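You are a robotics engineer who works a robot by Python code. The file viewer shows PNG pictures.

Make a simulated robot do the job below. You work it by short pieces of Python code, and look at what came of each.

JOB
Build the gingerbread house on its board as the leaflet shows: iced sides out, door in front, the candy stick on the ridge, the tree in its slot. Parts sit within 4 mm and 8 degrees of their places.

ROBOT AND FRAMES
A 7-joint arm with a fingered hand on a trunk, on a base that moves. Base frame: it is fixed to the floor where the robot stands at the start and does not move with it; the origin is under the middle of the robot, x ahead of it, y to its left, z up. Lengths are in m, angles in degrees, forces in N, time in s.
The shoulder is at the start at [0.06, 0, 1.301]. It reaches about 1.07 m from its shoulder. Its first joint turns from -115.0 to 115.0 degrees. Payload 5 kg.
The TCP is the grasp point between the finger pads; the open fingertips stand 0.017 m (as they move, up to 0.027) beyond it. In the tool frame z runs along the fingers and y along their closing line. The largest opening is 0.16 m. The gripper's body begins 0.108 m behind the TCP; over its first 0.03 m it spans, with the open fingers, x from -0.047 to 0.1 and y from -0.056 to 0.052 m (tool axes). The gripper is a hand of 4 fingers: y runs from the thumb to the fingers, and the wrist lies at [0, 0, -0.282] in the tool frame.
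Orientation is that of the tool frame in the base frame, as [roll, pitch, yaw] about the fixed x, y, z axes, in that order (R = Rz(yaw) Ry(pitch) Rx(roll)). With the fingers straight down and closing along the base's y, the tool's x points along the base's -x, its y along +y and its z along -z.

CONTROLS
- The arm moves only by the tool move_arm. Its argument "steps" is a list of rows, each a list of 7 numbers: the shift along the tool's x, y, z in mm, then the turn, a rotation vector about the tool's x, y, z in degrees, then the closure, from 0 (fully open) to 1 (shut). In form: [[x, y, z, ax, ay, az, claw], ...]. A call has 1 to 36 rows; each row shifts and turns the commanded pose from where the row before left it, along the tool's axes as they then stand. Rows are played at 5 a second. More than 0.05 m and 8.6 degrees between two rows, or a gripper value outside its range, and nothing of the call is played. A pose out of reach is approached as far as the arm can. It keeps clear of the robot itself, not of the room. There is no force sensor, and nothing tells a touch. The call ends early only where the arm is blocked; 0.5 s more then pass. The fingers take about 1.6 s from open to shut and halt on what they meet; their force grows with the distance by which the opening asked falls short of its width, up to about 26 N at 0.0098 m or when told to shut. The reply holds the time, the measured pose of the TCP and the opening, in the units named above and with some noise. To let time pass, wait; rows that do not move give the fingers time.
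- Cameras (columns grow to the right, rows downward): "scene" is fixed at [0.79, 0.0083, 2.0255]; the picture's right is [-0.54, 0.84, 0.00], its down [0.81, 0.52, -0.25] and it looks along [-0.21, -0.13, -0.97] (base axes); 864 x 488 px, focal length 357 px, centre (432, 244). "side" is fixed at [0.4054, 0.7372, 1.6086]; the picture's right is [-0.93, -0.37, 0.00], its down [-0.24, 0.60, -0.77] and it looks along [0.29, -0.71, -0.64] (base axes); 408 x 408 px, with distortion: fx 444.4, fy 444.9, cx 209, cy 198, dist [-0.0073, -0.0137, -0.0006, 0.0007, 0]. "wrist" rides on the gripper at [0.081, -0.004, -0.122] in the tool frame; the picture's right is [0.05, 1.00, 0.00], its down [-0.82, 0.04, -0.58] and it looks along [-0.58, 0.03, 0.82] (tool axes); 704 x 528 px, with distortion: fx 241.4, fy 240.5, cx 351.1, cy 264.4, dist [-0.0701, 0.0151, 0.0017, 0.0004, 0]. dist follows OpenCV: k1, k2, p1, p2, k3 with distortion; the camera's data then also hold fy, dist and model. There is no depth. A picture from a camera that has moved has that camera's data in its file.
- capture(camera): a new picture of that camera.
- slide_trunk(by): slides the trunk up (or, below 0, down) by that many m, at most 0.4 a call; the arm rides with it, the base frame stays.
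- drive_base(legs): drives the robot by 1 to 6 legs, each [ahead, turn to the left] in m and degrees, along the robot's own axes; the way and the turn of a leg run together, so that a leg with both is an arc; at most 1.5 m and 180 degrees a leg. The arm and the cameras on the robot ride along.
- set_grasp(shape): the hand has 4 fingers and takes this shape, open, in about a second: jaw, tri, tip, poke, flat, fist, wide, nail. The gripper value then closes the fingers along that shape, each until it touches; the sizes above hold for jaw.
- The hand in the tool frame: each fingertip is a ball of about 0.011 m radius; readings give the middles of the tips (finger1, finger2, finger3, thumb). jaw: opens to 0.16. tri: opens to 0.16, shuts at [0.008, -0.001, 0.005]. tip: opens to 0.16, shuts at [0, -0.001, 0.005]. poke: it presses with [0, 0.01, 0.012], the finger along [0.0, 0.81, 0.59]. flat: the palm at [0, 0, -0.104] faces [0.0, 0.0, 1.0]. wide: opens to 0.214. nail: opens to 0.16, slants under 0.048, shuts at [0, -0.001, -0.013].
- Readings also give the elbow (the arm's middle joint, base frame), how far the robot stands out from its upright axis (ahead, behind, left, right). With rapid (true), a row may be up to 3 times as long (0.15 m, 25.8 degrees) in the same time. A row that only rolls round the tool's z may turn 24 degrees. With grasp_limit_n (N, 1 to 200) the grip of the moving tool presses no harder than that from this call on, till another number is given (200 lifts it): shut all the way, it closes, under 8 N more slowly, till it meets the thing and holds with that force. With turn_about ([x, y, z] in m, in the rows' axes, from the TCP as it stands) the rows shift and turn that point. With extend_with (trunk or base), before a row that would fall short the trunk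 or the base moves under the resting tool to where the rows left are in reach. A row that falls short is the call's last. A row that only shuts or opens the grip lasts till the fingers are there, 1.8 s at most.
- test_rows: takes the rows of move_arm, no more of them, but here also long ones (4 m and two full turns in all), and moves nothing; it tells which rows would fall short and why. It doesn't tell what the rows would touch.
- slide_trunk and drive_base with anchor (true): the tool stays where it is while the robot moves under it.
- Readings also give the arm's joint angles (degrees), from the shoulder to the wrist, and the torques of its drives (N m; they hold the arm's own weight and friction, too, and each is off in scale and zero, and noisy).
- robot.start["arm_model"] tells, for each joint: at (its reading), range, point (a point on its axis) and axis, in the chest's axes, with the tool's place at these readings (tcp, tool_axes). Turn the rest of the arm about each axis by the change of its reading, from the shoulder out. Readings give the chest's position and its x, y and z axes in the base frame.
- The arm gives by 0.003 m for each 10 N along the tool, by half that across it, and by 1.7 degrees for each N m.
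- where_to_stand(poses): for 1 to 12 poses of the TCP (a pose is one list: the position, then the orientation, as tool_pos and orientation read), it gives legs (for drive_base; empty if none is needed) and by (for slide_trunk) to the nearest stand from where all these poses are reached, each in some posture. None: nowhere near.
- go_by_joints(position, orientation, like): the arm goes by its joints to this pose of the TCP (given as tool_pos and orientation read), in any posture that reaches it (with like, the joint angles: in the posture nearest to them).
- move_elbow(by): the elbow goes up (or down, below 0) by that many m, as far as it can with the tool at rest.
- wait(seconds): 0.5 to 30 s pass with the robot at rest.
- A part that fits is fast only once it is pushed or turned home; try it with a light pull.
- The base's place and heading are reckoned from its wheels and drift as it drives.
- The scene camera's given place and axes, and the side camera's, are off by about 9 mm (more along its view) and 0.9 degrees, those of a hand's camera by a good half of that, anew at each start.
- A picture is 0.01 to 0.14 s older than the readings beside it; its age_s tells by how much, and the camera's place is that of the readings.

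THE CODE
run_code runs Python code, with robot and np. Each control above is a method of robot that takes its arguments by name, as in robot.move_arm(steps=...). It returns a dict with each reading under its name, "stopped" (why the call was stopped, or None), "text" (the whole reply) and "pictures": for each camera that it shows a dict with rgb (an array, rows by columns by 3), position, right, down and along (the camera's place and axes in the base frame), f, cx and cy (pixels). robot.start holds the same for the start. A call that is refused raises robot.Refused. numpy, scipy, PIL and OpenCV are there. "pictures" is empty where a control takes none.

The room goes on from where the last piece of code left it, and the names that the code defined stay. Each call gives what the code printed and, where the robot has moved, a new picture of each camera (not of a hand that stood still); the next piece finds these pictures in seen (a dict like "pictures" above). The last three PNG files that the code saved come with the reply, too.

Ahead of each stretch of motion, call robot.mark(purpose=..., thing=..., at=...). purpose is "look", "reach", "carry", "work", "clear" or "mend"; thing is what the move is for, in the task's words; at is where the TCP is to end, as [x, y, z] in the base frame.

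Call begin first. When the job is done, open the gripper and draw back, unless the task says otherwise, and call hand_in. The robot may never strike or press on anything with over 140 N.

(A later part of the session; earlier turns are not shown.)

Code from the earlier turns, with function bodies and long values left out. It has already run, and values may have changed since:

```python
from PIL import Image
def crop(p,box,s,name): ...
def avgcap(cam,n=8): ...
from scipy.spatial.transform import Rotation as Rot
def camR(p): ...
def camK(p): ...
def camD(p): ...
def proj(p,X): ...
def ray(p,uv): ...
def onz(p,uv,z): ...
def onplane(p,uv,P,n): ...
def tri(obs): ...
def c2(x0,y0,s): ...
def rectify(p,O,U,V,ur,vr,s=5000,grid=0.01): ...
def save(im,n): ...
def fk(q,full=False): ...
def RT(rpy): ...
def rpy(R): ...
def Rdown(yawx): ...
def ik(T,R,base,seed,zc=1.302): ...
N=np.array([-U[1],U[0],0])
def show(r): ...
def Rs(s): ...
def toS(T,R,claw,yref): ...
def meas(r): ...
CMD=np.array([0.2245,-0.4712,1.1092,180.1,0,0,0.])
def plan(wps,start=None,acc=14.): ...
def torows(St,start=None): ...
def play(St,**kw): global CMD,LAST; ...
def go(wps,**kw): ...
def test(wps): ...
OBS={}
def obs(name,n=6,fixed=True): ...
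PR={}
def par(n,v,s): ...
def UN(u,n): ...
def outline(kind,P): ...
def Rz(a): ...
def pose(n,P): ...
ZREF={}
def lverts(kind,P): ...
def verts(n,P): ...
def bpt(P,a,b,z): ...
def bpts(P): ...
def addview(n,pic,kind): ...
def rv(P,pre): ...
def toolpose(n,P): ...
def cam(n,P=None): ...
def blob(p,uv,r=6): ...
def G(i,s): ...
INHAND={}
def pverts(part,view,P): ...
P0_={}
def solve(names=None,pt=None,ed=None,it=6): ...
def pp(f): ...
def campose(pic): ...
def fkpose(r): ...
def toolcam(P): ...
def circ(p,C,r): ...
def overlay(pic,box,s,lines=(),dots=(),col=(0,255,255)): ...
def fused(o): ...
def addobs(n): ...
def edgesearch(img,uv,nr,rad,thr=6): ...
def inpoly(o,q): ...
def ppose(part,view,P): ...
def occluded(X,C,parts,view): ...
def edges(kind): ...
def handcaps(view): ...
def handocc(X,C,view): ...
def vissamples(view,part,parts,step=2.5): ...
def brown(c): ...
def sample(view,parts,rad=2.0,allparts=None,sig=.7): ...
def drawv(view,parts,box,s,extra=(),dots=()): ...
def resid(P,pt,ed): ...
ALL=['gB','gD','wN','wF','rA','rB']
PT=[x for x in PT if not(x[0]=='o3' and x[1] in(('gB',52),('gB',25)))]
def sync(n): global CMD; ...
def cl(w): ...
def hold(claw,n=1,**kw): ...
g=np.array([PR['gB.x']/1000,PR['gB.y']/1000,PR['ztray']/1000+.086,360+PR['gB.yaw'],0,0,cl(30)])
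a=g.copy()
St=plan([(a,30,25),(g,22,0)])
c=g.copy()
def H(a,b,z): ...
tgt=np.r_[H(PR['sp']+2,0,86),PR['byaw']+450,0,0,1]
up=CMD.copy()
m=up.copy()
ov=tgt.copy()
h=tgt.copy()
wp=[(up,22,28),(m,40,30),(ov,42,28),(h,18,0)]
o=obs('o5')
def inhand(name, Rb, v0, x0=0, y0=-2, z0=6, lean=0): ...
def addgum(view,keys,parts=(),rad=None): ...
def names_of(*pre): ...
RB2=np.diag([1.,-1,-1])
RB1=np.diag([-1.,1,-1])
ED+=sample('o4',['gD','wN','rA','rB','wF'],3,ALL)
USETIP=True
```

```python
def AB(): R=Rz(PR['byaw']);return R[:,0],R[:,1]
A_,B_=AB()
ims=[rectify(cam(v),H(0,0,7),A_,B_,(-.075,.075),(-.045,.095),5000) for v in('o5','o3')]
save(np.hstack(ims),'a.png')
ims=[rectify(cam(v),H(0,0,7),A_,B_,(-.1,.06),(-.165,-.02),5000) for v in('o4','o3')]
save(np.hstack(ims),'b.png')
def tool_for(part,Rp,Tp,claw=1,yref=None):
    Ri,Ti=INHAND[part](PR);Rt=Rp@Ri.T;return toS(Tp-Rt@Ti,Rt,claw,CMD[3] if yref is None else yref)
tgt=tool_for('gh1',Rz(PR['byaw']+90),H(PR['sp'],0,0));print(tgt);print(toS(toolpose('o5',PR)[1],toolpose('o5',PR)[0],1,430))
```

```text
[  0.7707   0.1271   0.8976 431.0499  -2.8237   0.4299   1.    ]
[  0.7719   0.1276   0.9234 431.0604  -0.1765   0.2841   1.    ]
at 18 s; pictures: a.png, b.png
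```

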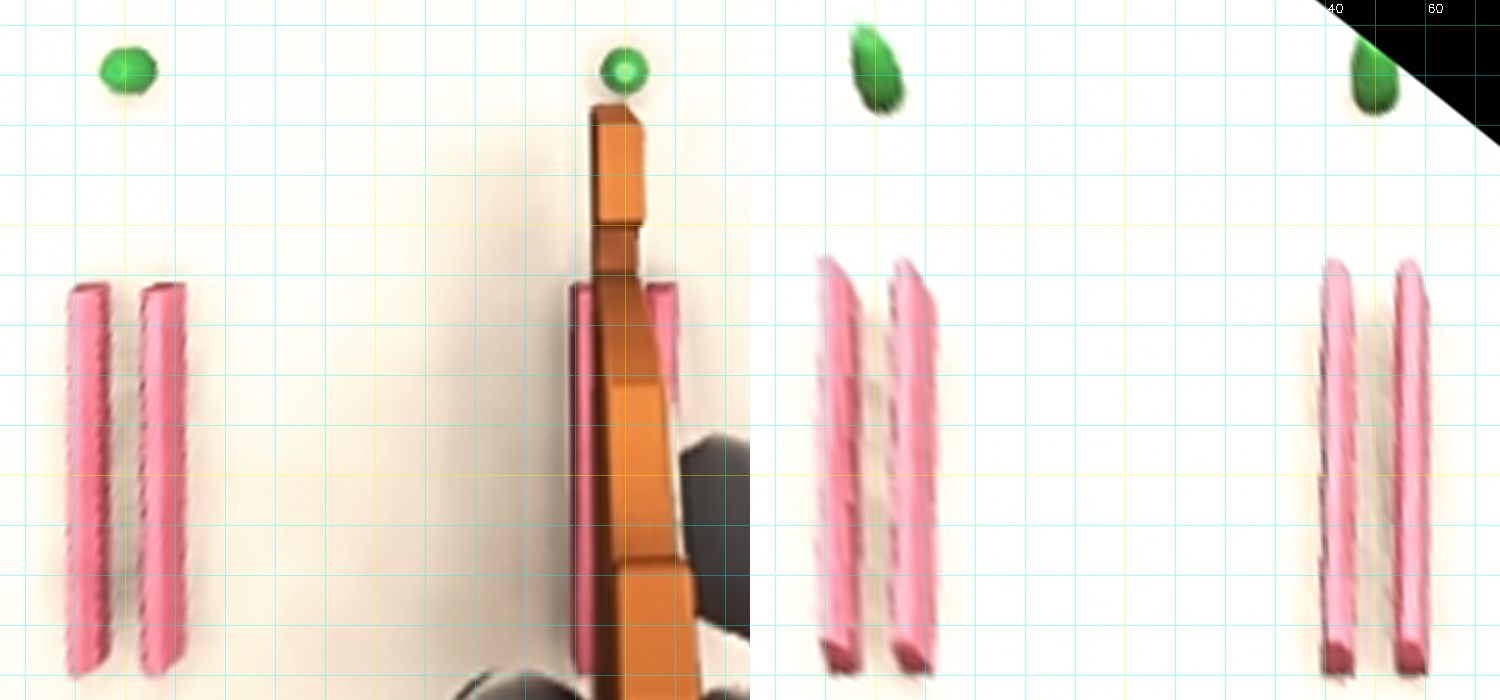

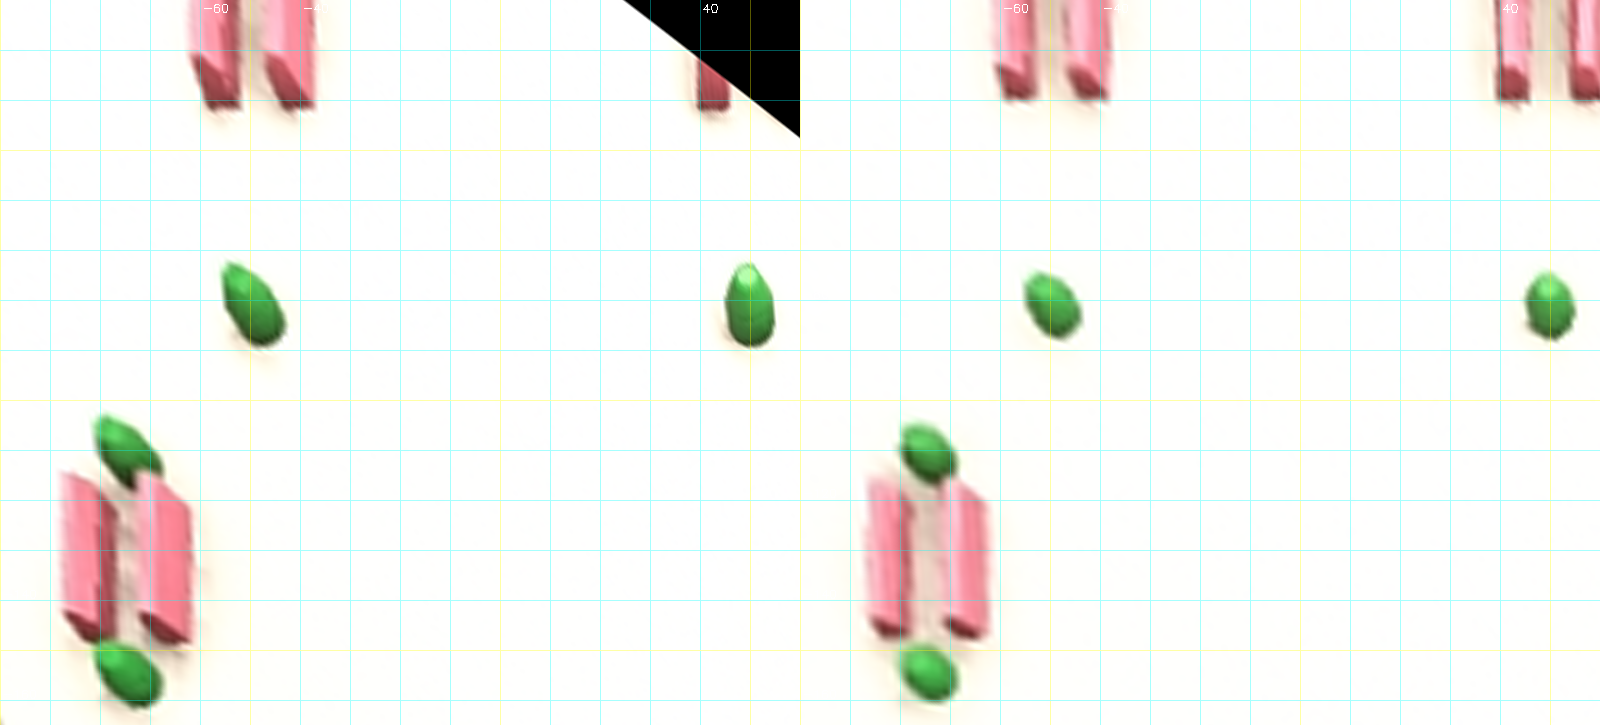

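```python
sync('o5');tgt[2]=.8975
a=tgt.copy();a[2]+=.016
robot.mark(purpose='carry',thing='back gable',at=list(tgt[:3]))
go([(a,7,2),(tgt,5,0)]);o=obs('o6');addobs('o6')
def fitin(part,view,others=(),side=True,rads=(4,2.5,1.5)):
    global USETIP
    USETIP=False
    for rad in rads:
        e=sample(view,[part],rad,[part]+list(others))+(sample(view+'side',[part],min(rad,2),[part]+list(others)) if side else []);solve(names_of(part+'.'),[],e,3)
    USETIP=True;pp(lambda k:k.startswith(part+'.'));return e
def inhouse(R,T):
    Rb=Rz(PR['byaw']);print('  house frame mm',np.round(Rb.T@(T-H(0,0,0))*1000,1),'yaw,lean,pitch',np.round(Rot.from_matrix(Rb.T@R).as_euler('ZXY',degrees=True),2))
fitin('gh1','o6');inhouse(*ppose('gh1','o6',PR))
save(drawv('o6',['gh1'],(200,60,450,350),4),'a.png');save(drawv('o6side',['gh1'],(120,200,200,295),10),'b.png')
```

```text
sync [  0.7719   0.1276   0.9234 431.0604  -0.1765   0.2841   1.    ]
stopped None t 19.1 pos [0.7709, 0.1264, 0.902] ori [177.4, -0.5, 71.4] w 0.0026
 q [-14.9, 54.7, -2.7, 92.8, -6.6, 35.0, 21.1] tq [-1.56, -27.96, -0.33, -5.26, 0.22, -0.3, 0.19] chest [0.1299, -0.0019, 1.3012] base [0.1307, 0.0002, 0.2]
 tips [[0.0298, 0.0097, 0.007], [0.0001, 0.0093, 0.0059], [-0.0302, 0.0095, 0.0061], [-0.0001, -0.0153, 0.0044]]
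 rows 6 cmd [  0.7707   0.1271   0.8975 431.0499  -2.8237   0.4299   1.    ] 
 meas-cmd mm/deg [ 0.21 -0.67  4.5   0.33  0.22  0.07]
n 311 rms 1.4325521722560894 median 0.4529176413399948
n 313 rms 0.8050236568797603 median 0.37626701608708385
n 314 rms 0.7002003186714135 median 0.3370189608840113
gh1.x=0.08(0.14)  gh1.y=-1.75(0.04)  gh1.z=4.53(0.25)  gh1.yaw=0.92(0.06)  gh1.lean=3.02(0.05)  gh1.pit=0.34(0.14)
  house frame mm [50.1  0.   4.6] yaw,lean,pitch [90.82  0.36 -0.04]
at 19 s; pictures: scene, wrist, side, a.png, b.png
```

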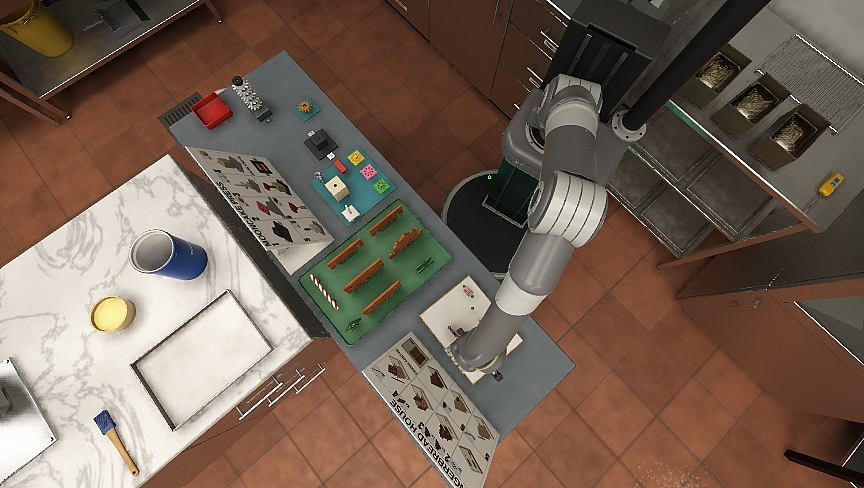

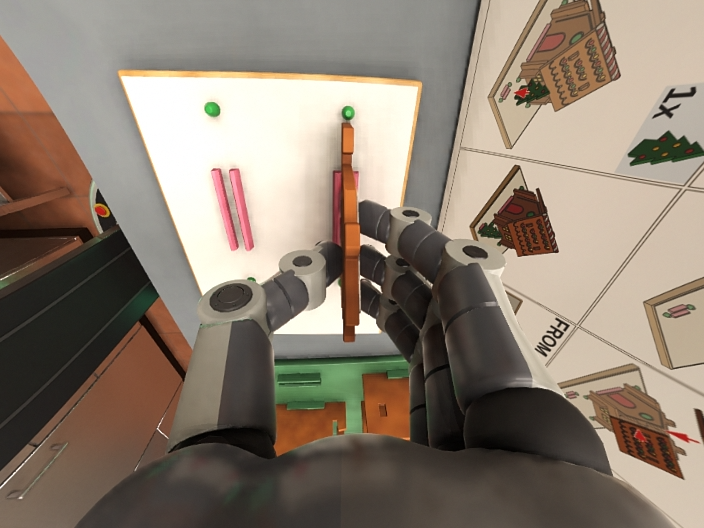

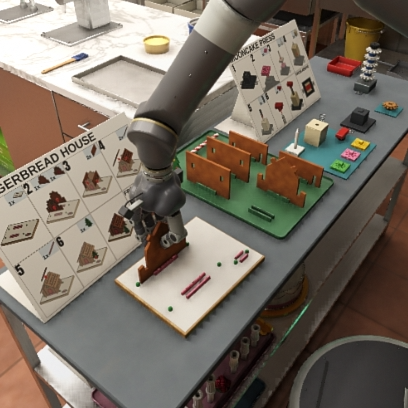

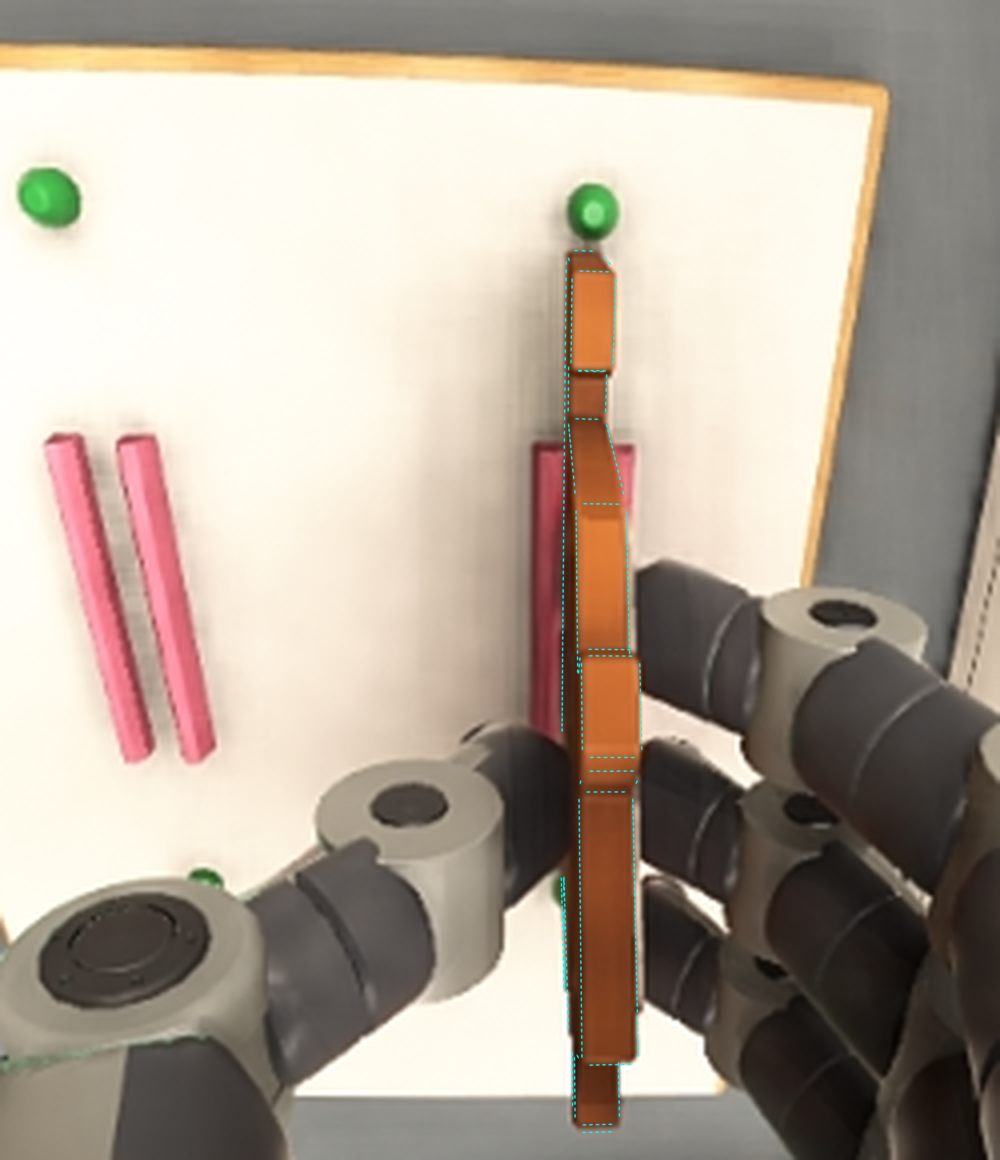

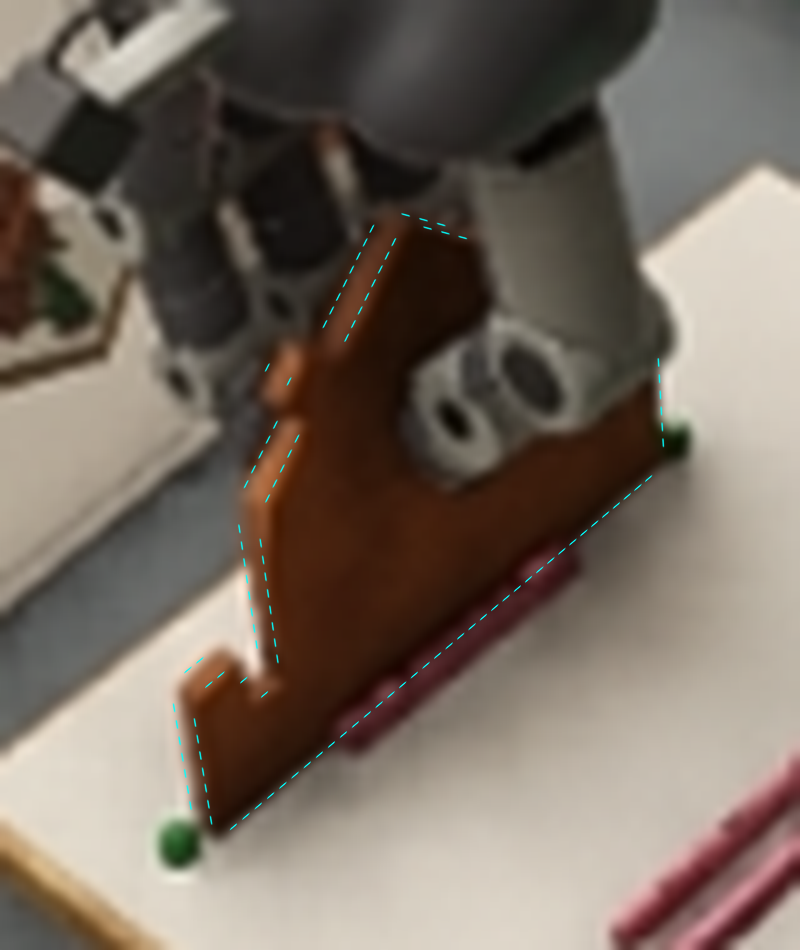

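```python
addgum('o6',['g_farL','g_nearL'])
def zoom(p,X,hw,s,gam=1):
    uv=proj(p,X)[0];x,y=int(uv[0]),int(uv[1]);im=np.array(Image.fromarray(p['rgb']).crop((x-hw,y-hw,x+hw,y+hw)).resize((2*hw*s,2*hw*s),Image.BICUBIC))
    return (255*(im/255.)**gam).astype(np.uint8)
save(np.vstack([np.hstack([zoom(cam('o6'),H(50,0,5),50,6,.8),zoom(cam('o6'),H(-50,0,5),50,6,1.5)]),np.hstack([zoom(cam('o5'),H(50,0,5),50,6,.8),zoom(cam('o4'),H(-50,0,5),50,6,1.5)])]),'a.png')
save(np.vstack([np.hstack([zoom(cam('D0'),H(50,0,5),25,12,.8),zoom(cam('o6side'),H(50,0,5),25,12,.7)]),np.hstack([zoom(cam('o3'),H(50,0,5),50,6,1.5),zoom(cam('o3'),H(-50,0,5),50,6,1.5)])]),'b.png')
print(toS(*fused(OBS['o6']),1,430))
```

```text
o6 g_farL [ 0.7 -0.5]; o6 g_nearL [ 1.1 -0.5]; 
[  0.7714   0.1268   0.9019 431.3896  -2.6493   0.4178   1.    ]
at 19 s; pictures: a.png, b.png
```

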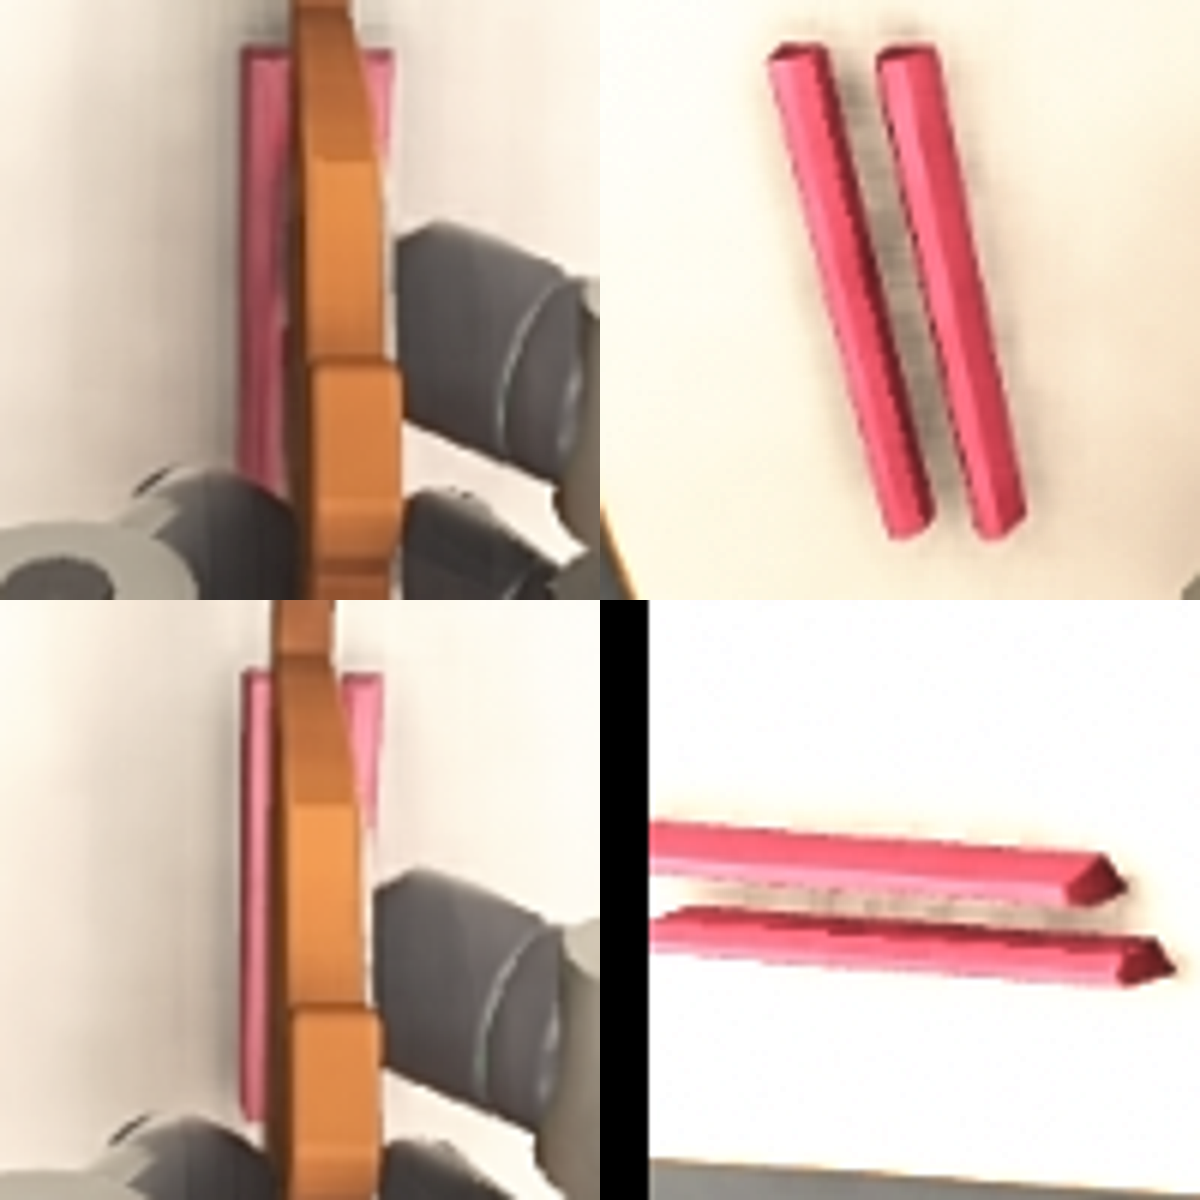

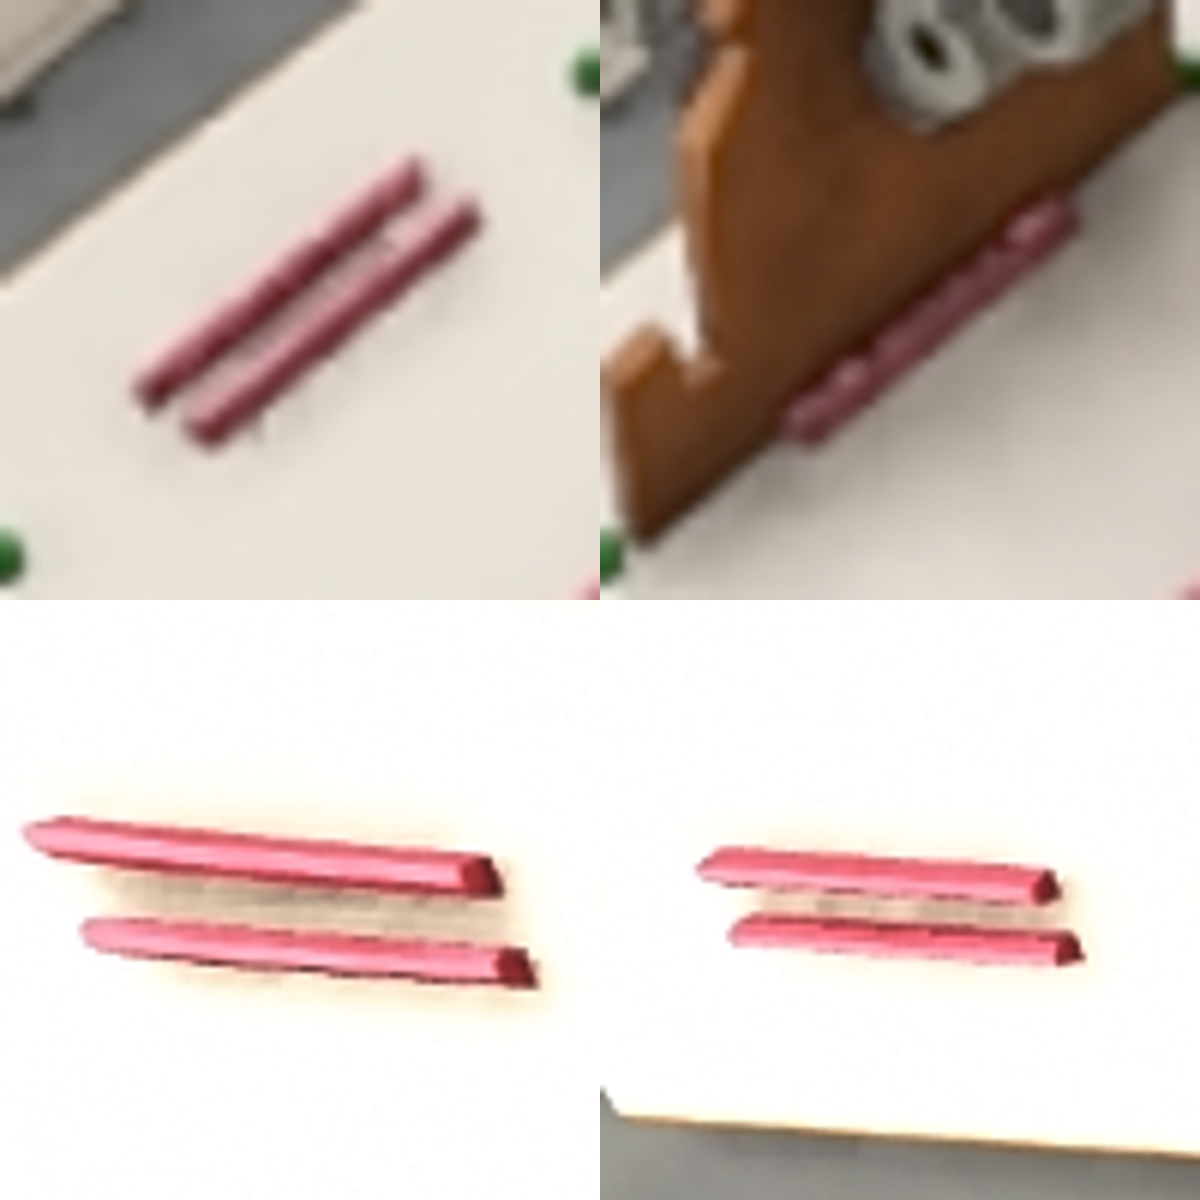

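```python
ZT=3.9  # top of the icing over the board's rim, mm
robot.mark(purpose='clear',thing='back gable',at=[0.771,0.127,0.99])
a=CMD.copy();a[2]+=.004;a[6]=cl(14);b=a.copy();b[6]=cl(40)
play(np.array([a,b,b]))
inhand('gh2',RB1,80,y0=-1.75,z0=6,lean=-2.9)
g=tool_for('gh2',*pose('gD',PR),claw=cl(30),yref=524);print(g)
robot.mark(purpose='reach',thing='door gable',at=list(g[:3]))
up=CMD.copy();up[2]=1.005;up[6]=cl(48)
ov=g.copy();ov[2]=1.005;ov[6]=cl(48)
wp=[(up,26,32),(ov,46,32),(g,24,0)];test(wp)
St=plan(wp);print(np.round(St[:,:4],3))
```

```text
stopped None t 20.6 pos [0.7705, 0.1263, 0.9022] ori [177.4, -0.5, 71.2] w 0.0383
 q [-14.8, 54.5, -2.7, 93.0, -6.6, 35.0, 21.0] tq [-0.2, -33.47, -0.66, -7.4, 0.03, -0.1, 0.18] chest [0.1299, 0.0005, 1.3023] base [0.1307, 0.0002, 0.2]
 tips [[0.0294, 0.03, 0.0071], [0.0003, 0.0314, 0.0058], [-0.03, 0.0303, 0.0073], [-0.0001, -0.0316, 0.0048]]
 rows 3 cmd [  0.7707   0.1271   0.9015 431.0499  -2.8237   0.4299   0.75  ] 
 meas-cmd mm/deg [-0.19 -0.77  0.7   0.13  0.22  0.07]
[  0.5875  -0.2238   0.8889 524.1433  -2.8832  -0.0616   0.8125]
21 rows
every row is in reach
fingertips at the last pose, as now bent (base frame): [[0.569, -0.187, 0.885], [0.598, -0.195, 0.886], [0.627, -0.204, 0.885], [0.581, -0.255, 0.885]]
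[[  0.771   0.127   0.911 431.05 ]
 [  0.771   0.127   0.934 431.05 ]
 [  0.771   0.127   0.959 431.05 ]
 [  0.77    0.126   0.985 431.326]
 [  0.76    0.106   1.005 436.653]
 [  0.744   0.076   1.005 444.68 ]
 [  0.728   0.045   1.005 452.742]
 [  0.712   0.015   1.005 460.803]
 [  0.696  -0.015   1.005 468.865]
 [  0.68   -0.046   1.005 476.926]
 [  0.665  -0.076   1.005 484.987]
 [  0.649  -0.107   1.005 493.049]
 [  0.633  -0.137   1.005 501.11 ]
 [  0.617  -0.167   1.005 509.171]
 [  0.601  -0.198   1.005 517.22 ]
 [  0.589  -0.221   0.991 523.458]
 [  0.588  -0.224   0.966 524.143]
 [  0.588  -0.224   0.942 524.143]
 [  0.588  -0.224   0.919 524.143]
 [  0.588  -0.224   0.898 524.143]
 [  0.588  -0.224   0.889 524.143]]
at 21 s; pictures: scene, wrist, side
```

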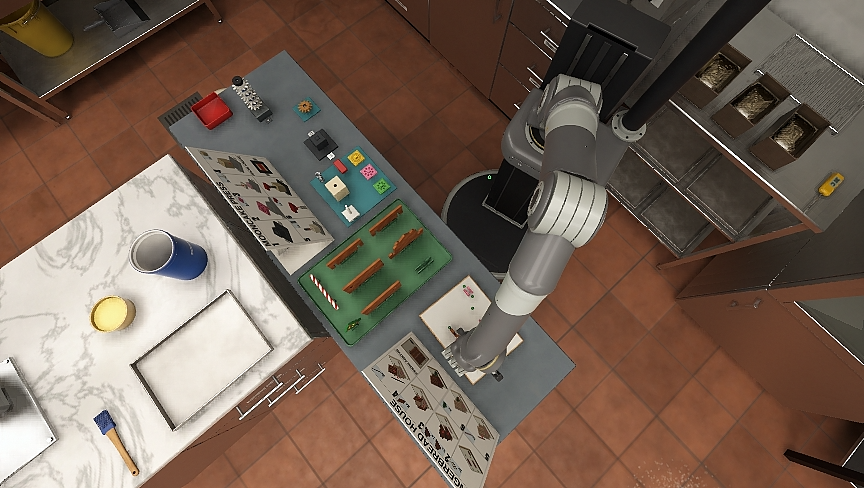

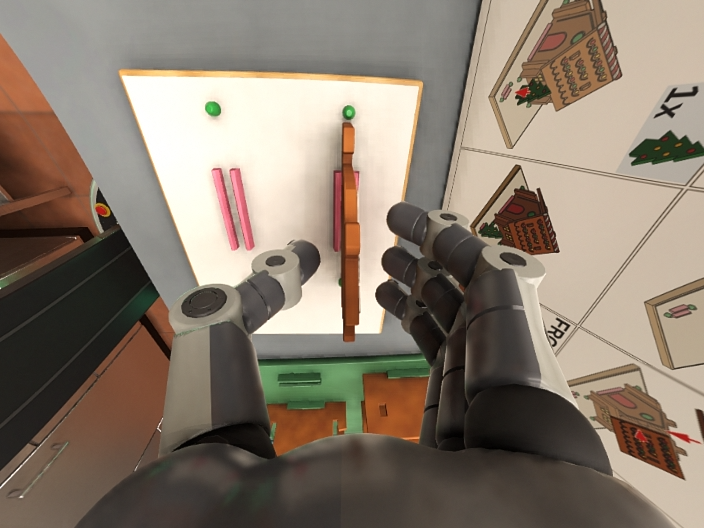

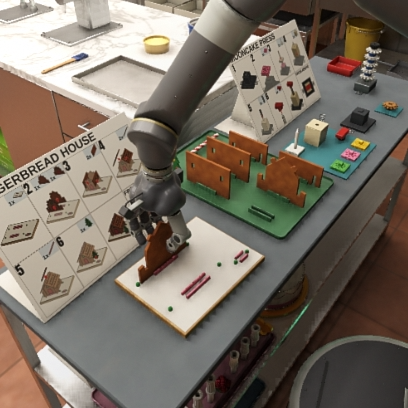

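```python
o=obs('o7');addobs('o7');fitin('gh1','o7');inhouse(*ppose('gh1','o7',PR))
def settle(name,src,view):
    R,T=ppose(src,view,PR);e=Rot.from_matrix(R).as_euler('ZXY',degrees=True);ZREF[name]='zb'
    for k,v,s in[('x',T[0]*1000,1.5),('y',T[1]*1000,1.5),('dz',T[2]*1000-PR['zb'],1.5),('yaw',e[0],1),('lean',e[1],2),('pit',e[2],.5)]:par(name+'.'+k,v,s);P0_[name+'.'+k]=v
settle('gBk','gh1','o7')
c=g.copy();c[6]=1
play(np.vstack([St,c]));o=obs('o8');addobs('o8');crop(o['w'],(150,60,550,440),3,'a.png')
```

```text
n 323 rms 1.3700170487659926 median 0.5191159148377706
n 320 rms 0.8672849996438211 median 0.443680668932495
n 318 rms 0.6896539988004343 median 0.4007854206214829
gh1.x=0.23(0.14)  gh1.y=-1.61(0.04)  gh1.z=4.66(0.25)  gh1.yaw=0.85(0.05)  gh1.lean=2.84(0.05)  gh1.pit=0.29(0.13)
  house frame mm [49.8  0.3  5.2] yaw,lean,pitch [90.69  0.24 -0.07]
stopped None t 26.9 pos [0.5892, -0.2249, 0.8905] ori [177.2, -0.1, 164.6] w 0.0035
 q [44.9, 48.4, 15.7, 116.0, -33.2, 22.9, -88.4] tq [-0.27, -27.76, 2.17, -5.13, 0.1, -0.15, 0.16] chest [0.1299, 0.0003, 1.3023] base [0.1307, 0.0002, 0.2]
 tips [[0.0301, 0.0091, 0.0062], [0.0001, 0.0112, 0.0055], [-0.0292, 0.011, 0.0065], [-0.0004, -0.0143, 0.0041]]
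 rows 22 cmd [  0.5875  -0.2238   0.8889 524.1433  -2.8832  -0.0616   1.    ] 
 meas-cmd mm/deg [ 1.67 -1.08  1.62  0.45  0.08  0.16]
at 27 s; pictures: scene, wrist, side, a.png
```

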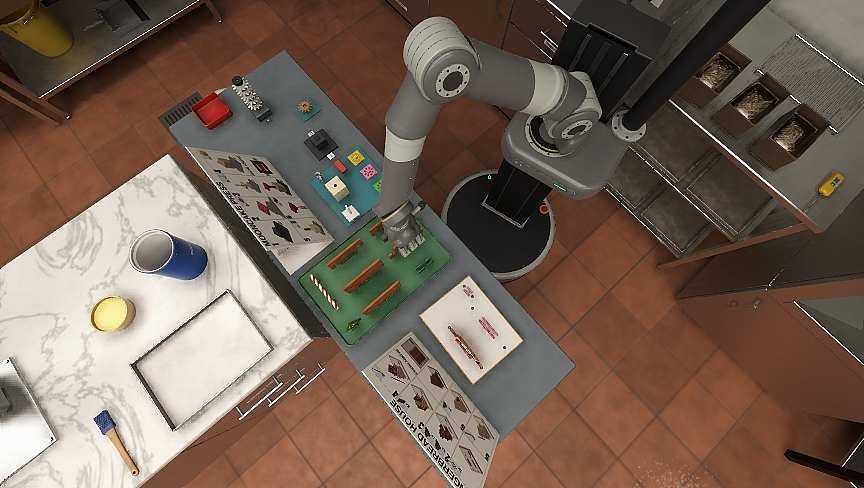

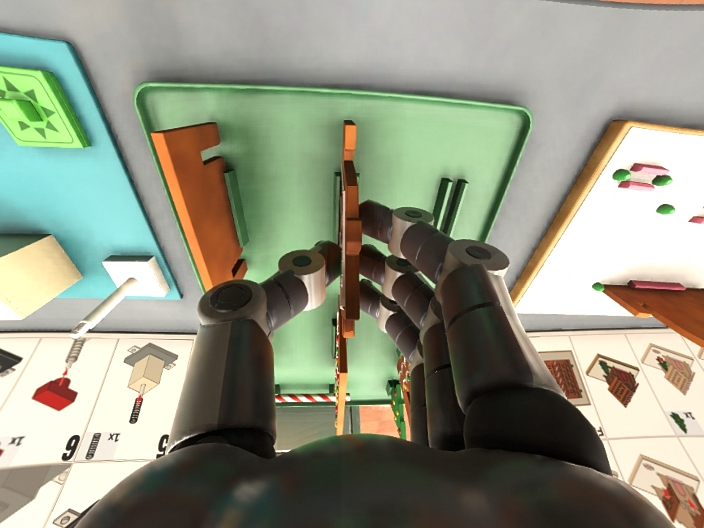

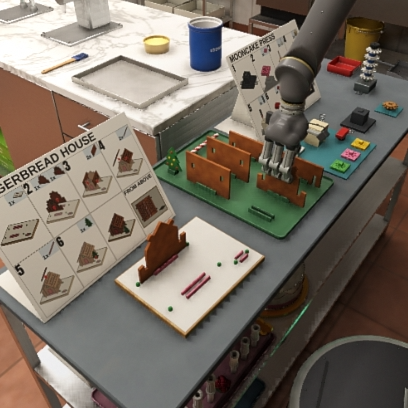

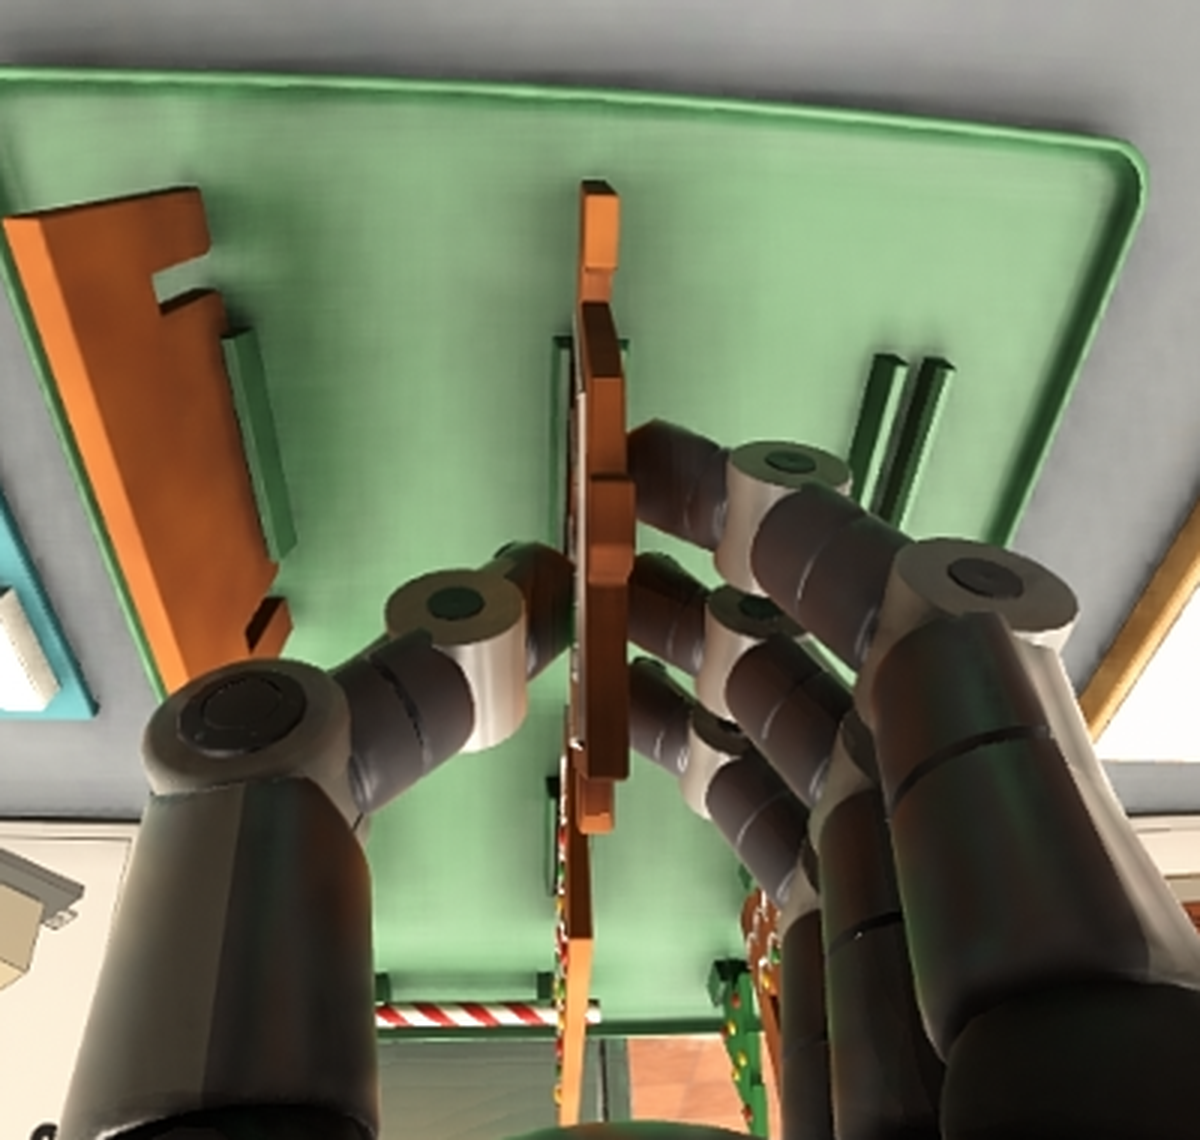

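```python
fitin('gh2','o8',side=False,rads=(3,2));sync('o8')
tgt=tool_for('gh2',Rz(PR['byaw']-90),H(-PR['sp'],0,ZT),yref=431);print(tgt)
robot.mark(purpose='carry',thing='door gable',at=list(tgt[:3]))
up=CMD.copy();up[2]+=.062
ov=tgt.copy();ov[2]+=.056
h=tgt.copy();h[2]+=.018
go([(up,22,30),(ov,44,28),(h,18,0)]);o=obs('o9');addobs('o9')
addgum('o8',['g_farR','g_nearR','t1','t2'][1:]);addgum('o9',['g_farL','g_nearL'])
ED+=sample('o8',['wN'],3,ALL)
solve(it=2);fitin('gh2','o9',['gBk']);inhouse(*ppose('gh2','o9',PR))
save(drawv('o9',['gh2','gBk'],(250,60,500,350),4),'a.png');save(drawv('o9side',['gh2','gBk'],(120,200,240,320),9),'b.png')
pp(lambda k:k in('t','gw','ztray','zb','bx','by','byaw','hA','hB','sp','gd','gz','tA','tB','td') or k.startswith(('he','o9')))
```

```text
n 230 rms 1.2557478646497697 median 0.600827663626532
n 227 rms 0.9067839637595889 median 0.5111286901833618
gh2.x=1.68(0.18)  gh2.y=-1.77(0.05)  gh2.z=5.12(0.38)  gh2.yaw=0.02(0.07)  gh2.lean=-2.81(0.06)  gh2.pit=0.17(0.19)
sync [  0.5898  -0.2242   0.8909 524.5916  -2.8908   0.1042   1.    ]
[  0.6757   0.1572   0.9018 431.4921  -2.8077  -0.171    1.    ]
stopped None t 30.8 pos [0.6759, 0.1568, 0.919] ori [177.4, 0.1, 71.5] w 0.0028
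 q [-26.7, 46.3, -9.4, 110.1, 6.3, 26.0, 20.5] tq [-0.1, -30.03, -1.82, -5.43, -0.02, -0.16, 0.1] chest [0.1299, 0.0005, 1.3024] base [0.1306, 0.0002, 0.2]
 tips [[0.0301, 0.0091, 0.0062], [0.0001, 0.0112, 0.0055], [-0.0292, 0.011, 0.0065], [-0.0004, -0.0143, 0.0041]]
 rows 17 cmd [  0.6757   0.1572   0.9198 431.4921  -2.8077  -0.171    1.    ] 
 meas-cmd mm/deg [ 0.23 -0.4  -0.76  0.01  0.21  0.07]
o8 g_nearR [1.6 1.4]; o8 t1 [1.2 2. ]; o8 t2 [1.  1.5]; 
o9 g_farL [-0.1 -0.9]; o9 g_nearL [-0.3 -0.9]; 
n 3327 rms 0.6678874630679859 median 0.24763783038692902
n 274 rms 1.7113951517132295 median 1.0440874279928334
n 292 rms 1.295261606347761 median 0.747843433622116
n 274 rms 0.8444241510742818 median 0.5251803093470994
gh2.x=1.04(0.15)  gh2.y=-1.74(0.05)  gh2.z=7.18(0.26)  gh2.yaw=1.16(0.06)  gh2.lean=-4.93(0.06)  gh2.pit=0.37(0.14)
  house frame mm [-51.3  -0.7  18.9] yaw,lean,pitch [-88.96  -2.22   0.12]
t=6.53(0.04)  gw=74.74(0.13)  ztray=802.75(0.52)  zb=812.85(1.00)  bx=706.74(0.56)  by=111.48(0.64)  byaw=-18.45(0.08)  hA=4.32(0.50)  hB=35.58(0.56)  sp=49.85(0.10)  gd=80.97(0.14)  gz=6.44(0.90)  tA=-70.37(0.52)  tB=-96.88(0.58)  td=22.12(0.15)  he0=1.06(0.29)  he1=-4.18(0.23)  he2=-5.59(0.42)  he3=-0.40(0.05)  he4=0.09(0.05)  he5=-0.22(0.07)  o9:0=0.20(0.32)  o9:1=-0.37(0.31)  o9:2=0.07(0.41)  o9:3=-0.02(0.08)  o9:4=-0.02(0.08)  o9:5=-0.02(0.07)
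at 31 s; pictures: scene, wrist, side, a.png, b.png
```

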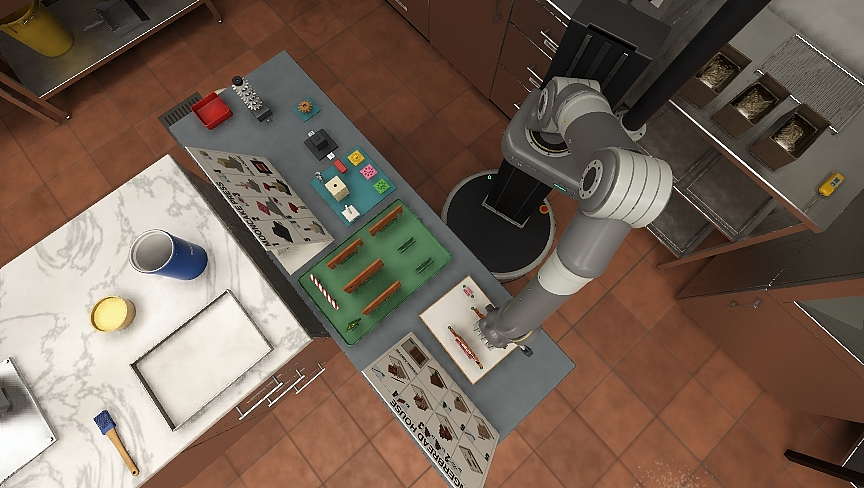

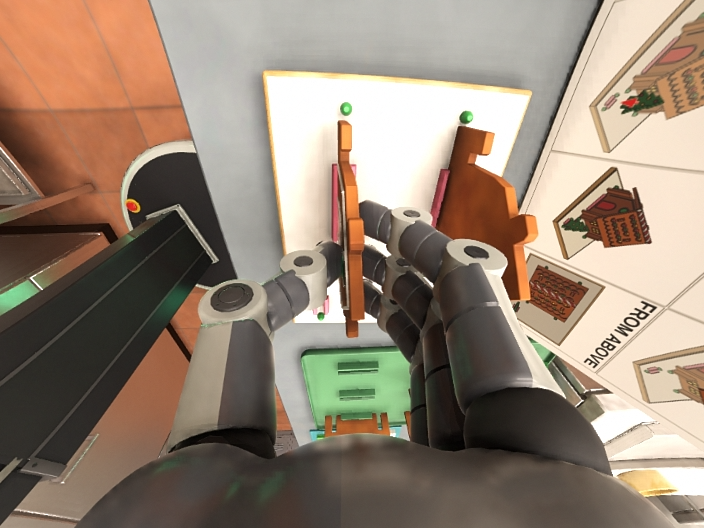

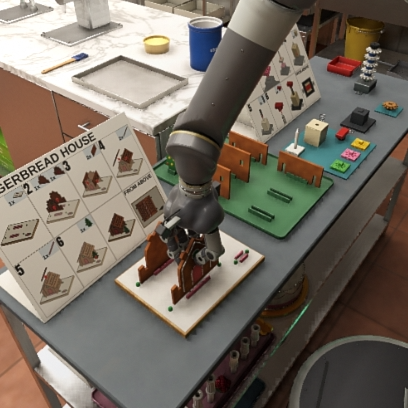

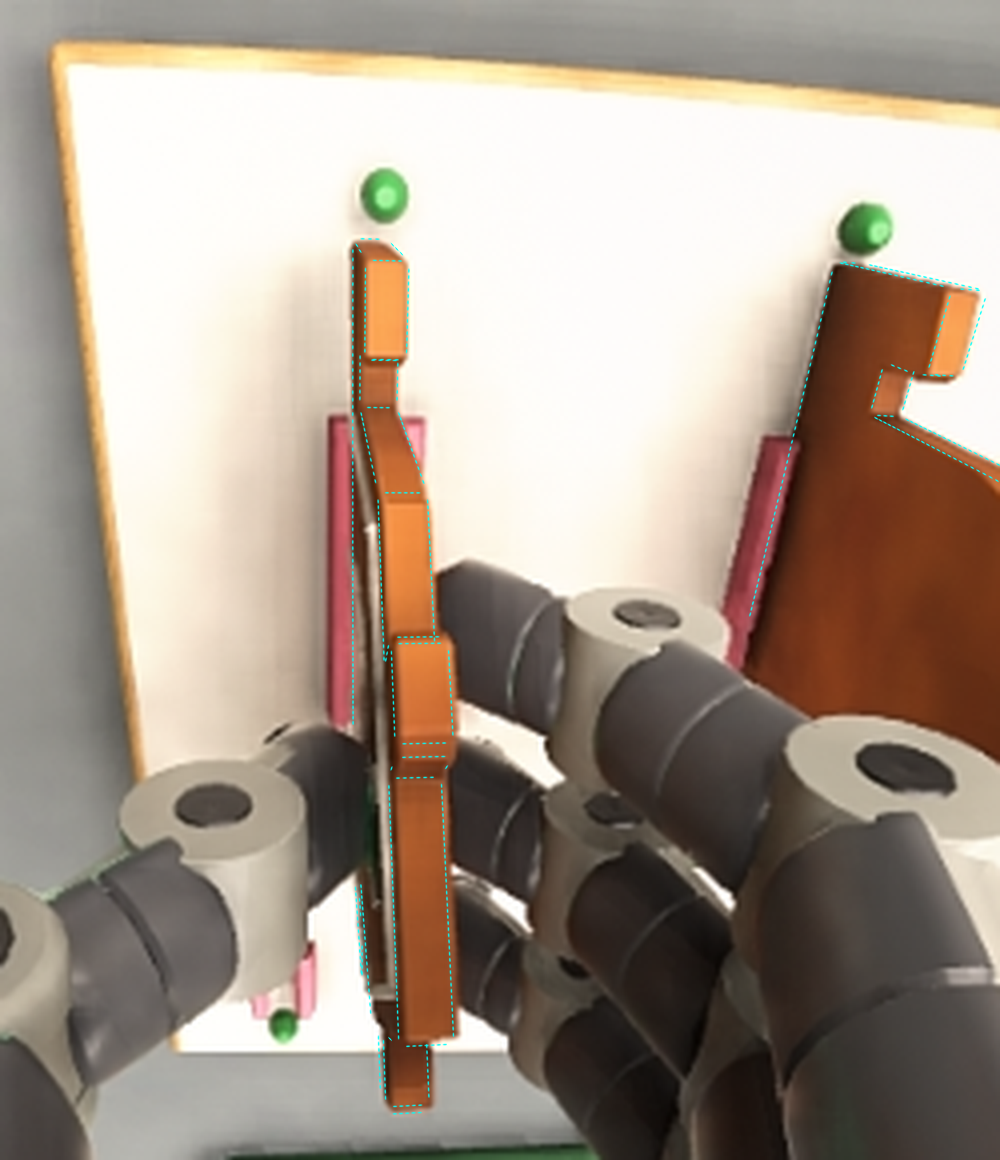

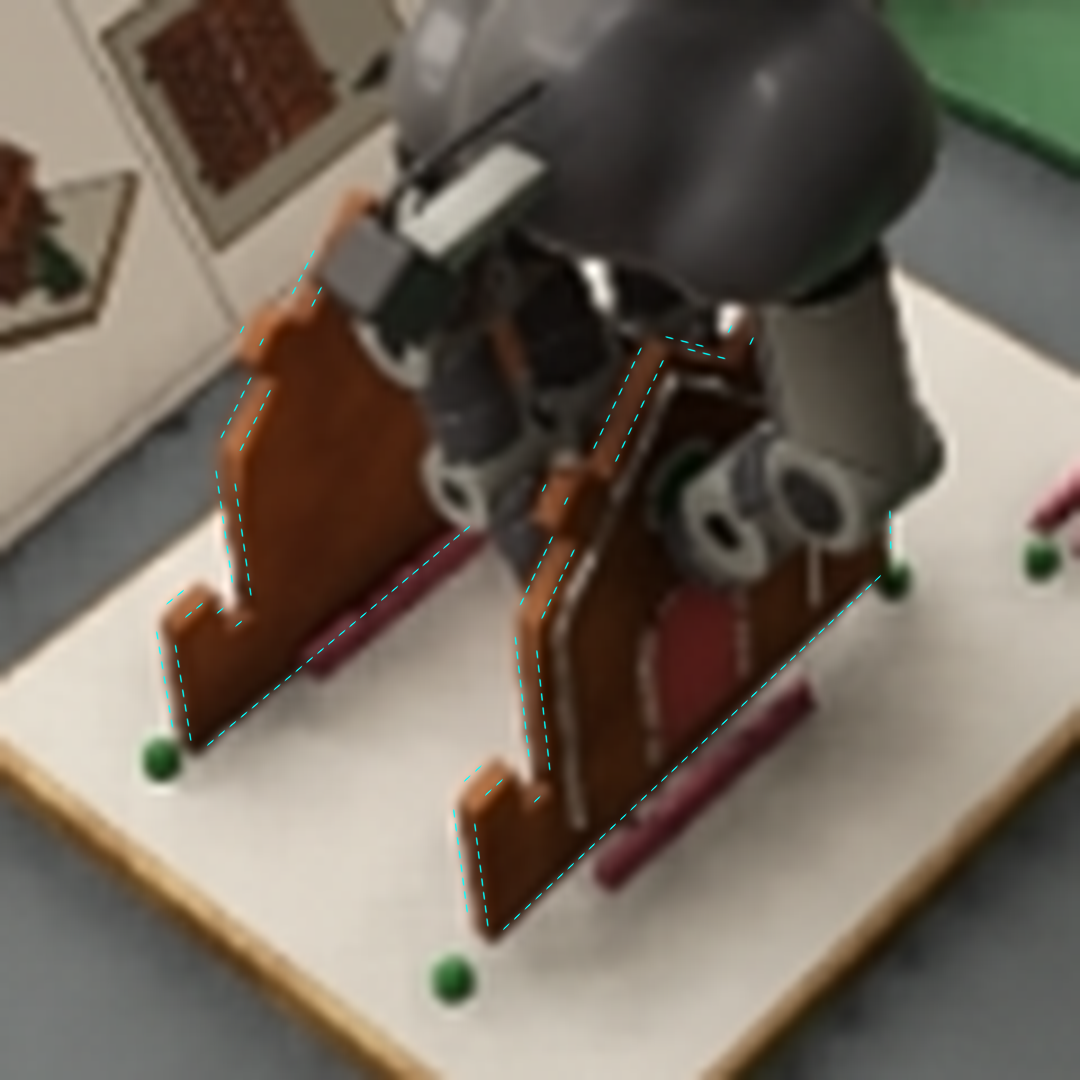

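```python
sync('o9')
tgt=tool_for('gh2',Rz(PR['byaw']-90),H(-PR['sp'],0,ZT),yref=431);print(tgt);tgt[2]=.9030
robot.mark(purpose='carry',thing='door gable',at=list(tgt[:3]))
a=tgt.copy();a[2]+=.012
go([(a,6,1.5),(tgt,4.5,0)]);o=obs('o10');addobs('o10');addgum('o10',['g_farL','g_nearL'])
fitin('gh2','o10',['gBk']);inhouse(*ppose('gh2','o10',PR))
save(drawv('o10',['gh2','gBk'],(250,60,560,350),4),'a.png')
```

```text
sync [  0.6771   0.1569   0.9189 431.4526  -2.7203  -0.1957   1.    ]
[  0.6755   0.1583   0.9041 430.4154  -4.941   -0.2749   1.    ]
stopped None t 32.1 pos [0.6753, 0.1573, 0.9047] ori [175.2, 0.5, 70.4] w 0.0028
 q [-28.8, 47.9, -10.5, 110.9, 7.8, 21.8, 23.7] tq [-0.38, -27.69, -1.63, -5.03, 0.12, -0.26, 0.12] chest [0.1295, 0.0003, 1.3025] base [0.1307, 0.0002, 0.2]
 tips [[0.0308, 0.0099, 0.006], [0.0001, 0.0112, 0.0055], [-0.0301, 0.0108, 0.0069], [-0.0004, -0.0143, 0.0041]]
 rows 5 cmd [  0.6755   0.1583   0.903  430.4154  -4.941   -0.2749   1.    ] 
 meas-cmd mm/deg [-0.24 -1.03  1.7   0.03  0.14 -0.23]
o10 g_farL [-0.6 -0.6]; o10 g_nearL [-0.8 -0.7]; 
n 306 rms 1.2503438770787976 median 0.7686631904102155
n 307 rms 1.0015876574204805 median 0.69734106202892
n 301 rms 0.825182177780836 median 0.63740633708749
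gh2.x=1.91(0.14)  gh2.y=-1.62(0.04)  gh2.z=5.54(0.26)  gh2.yaw=1.37(0.06)  gh2.lean=-5.25(0.05)  gh2.pit=0.26(0.14)
  house frame mm [-50.4   0.6   6.5] yaw,lean,pitch [-89.83  -0.43  -0.32]
at 32 s; pictures: scene, wrist, side, a.png
```

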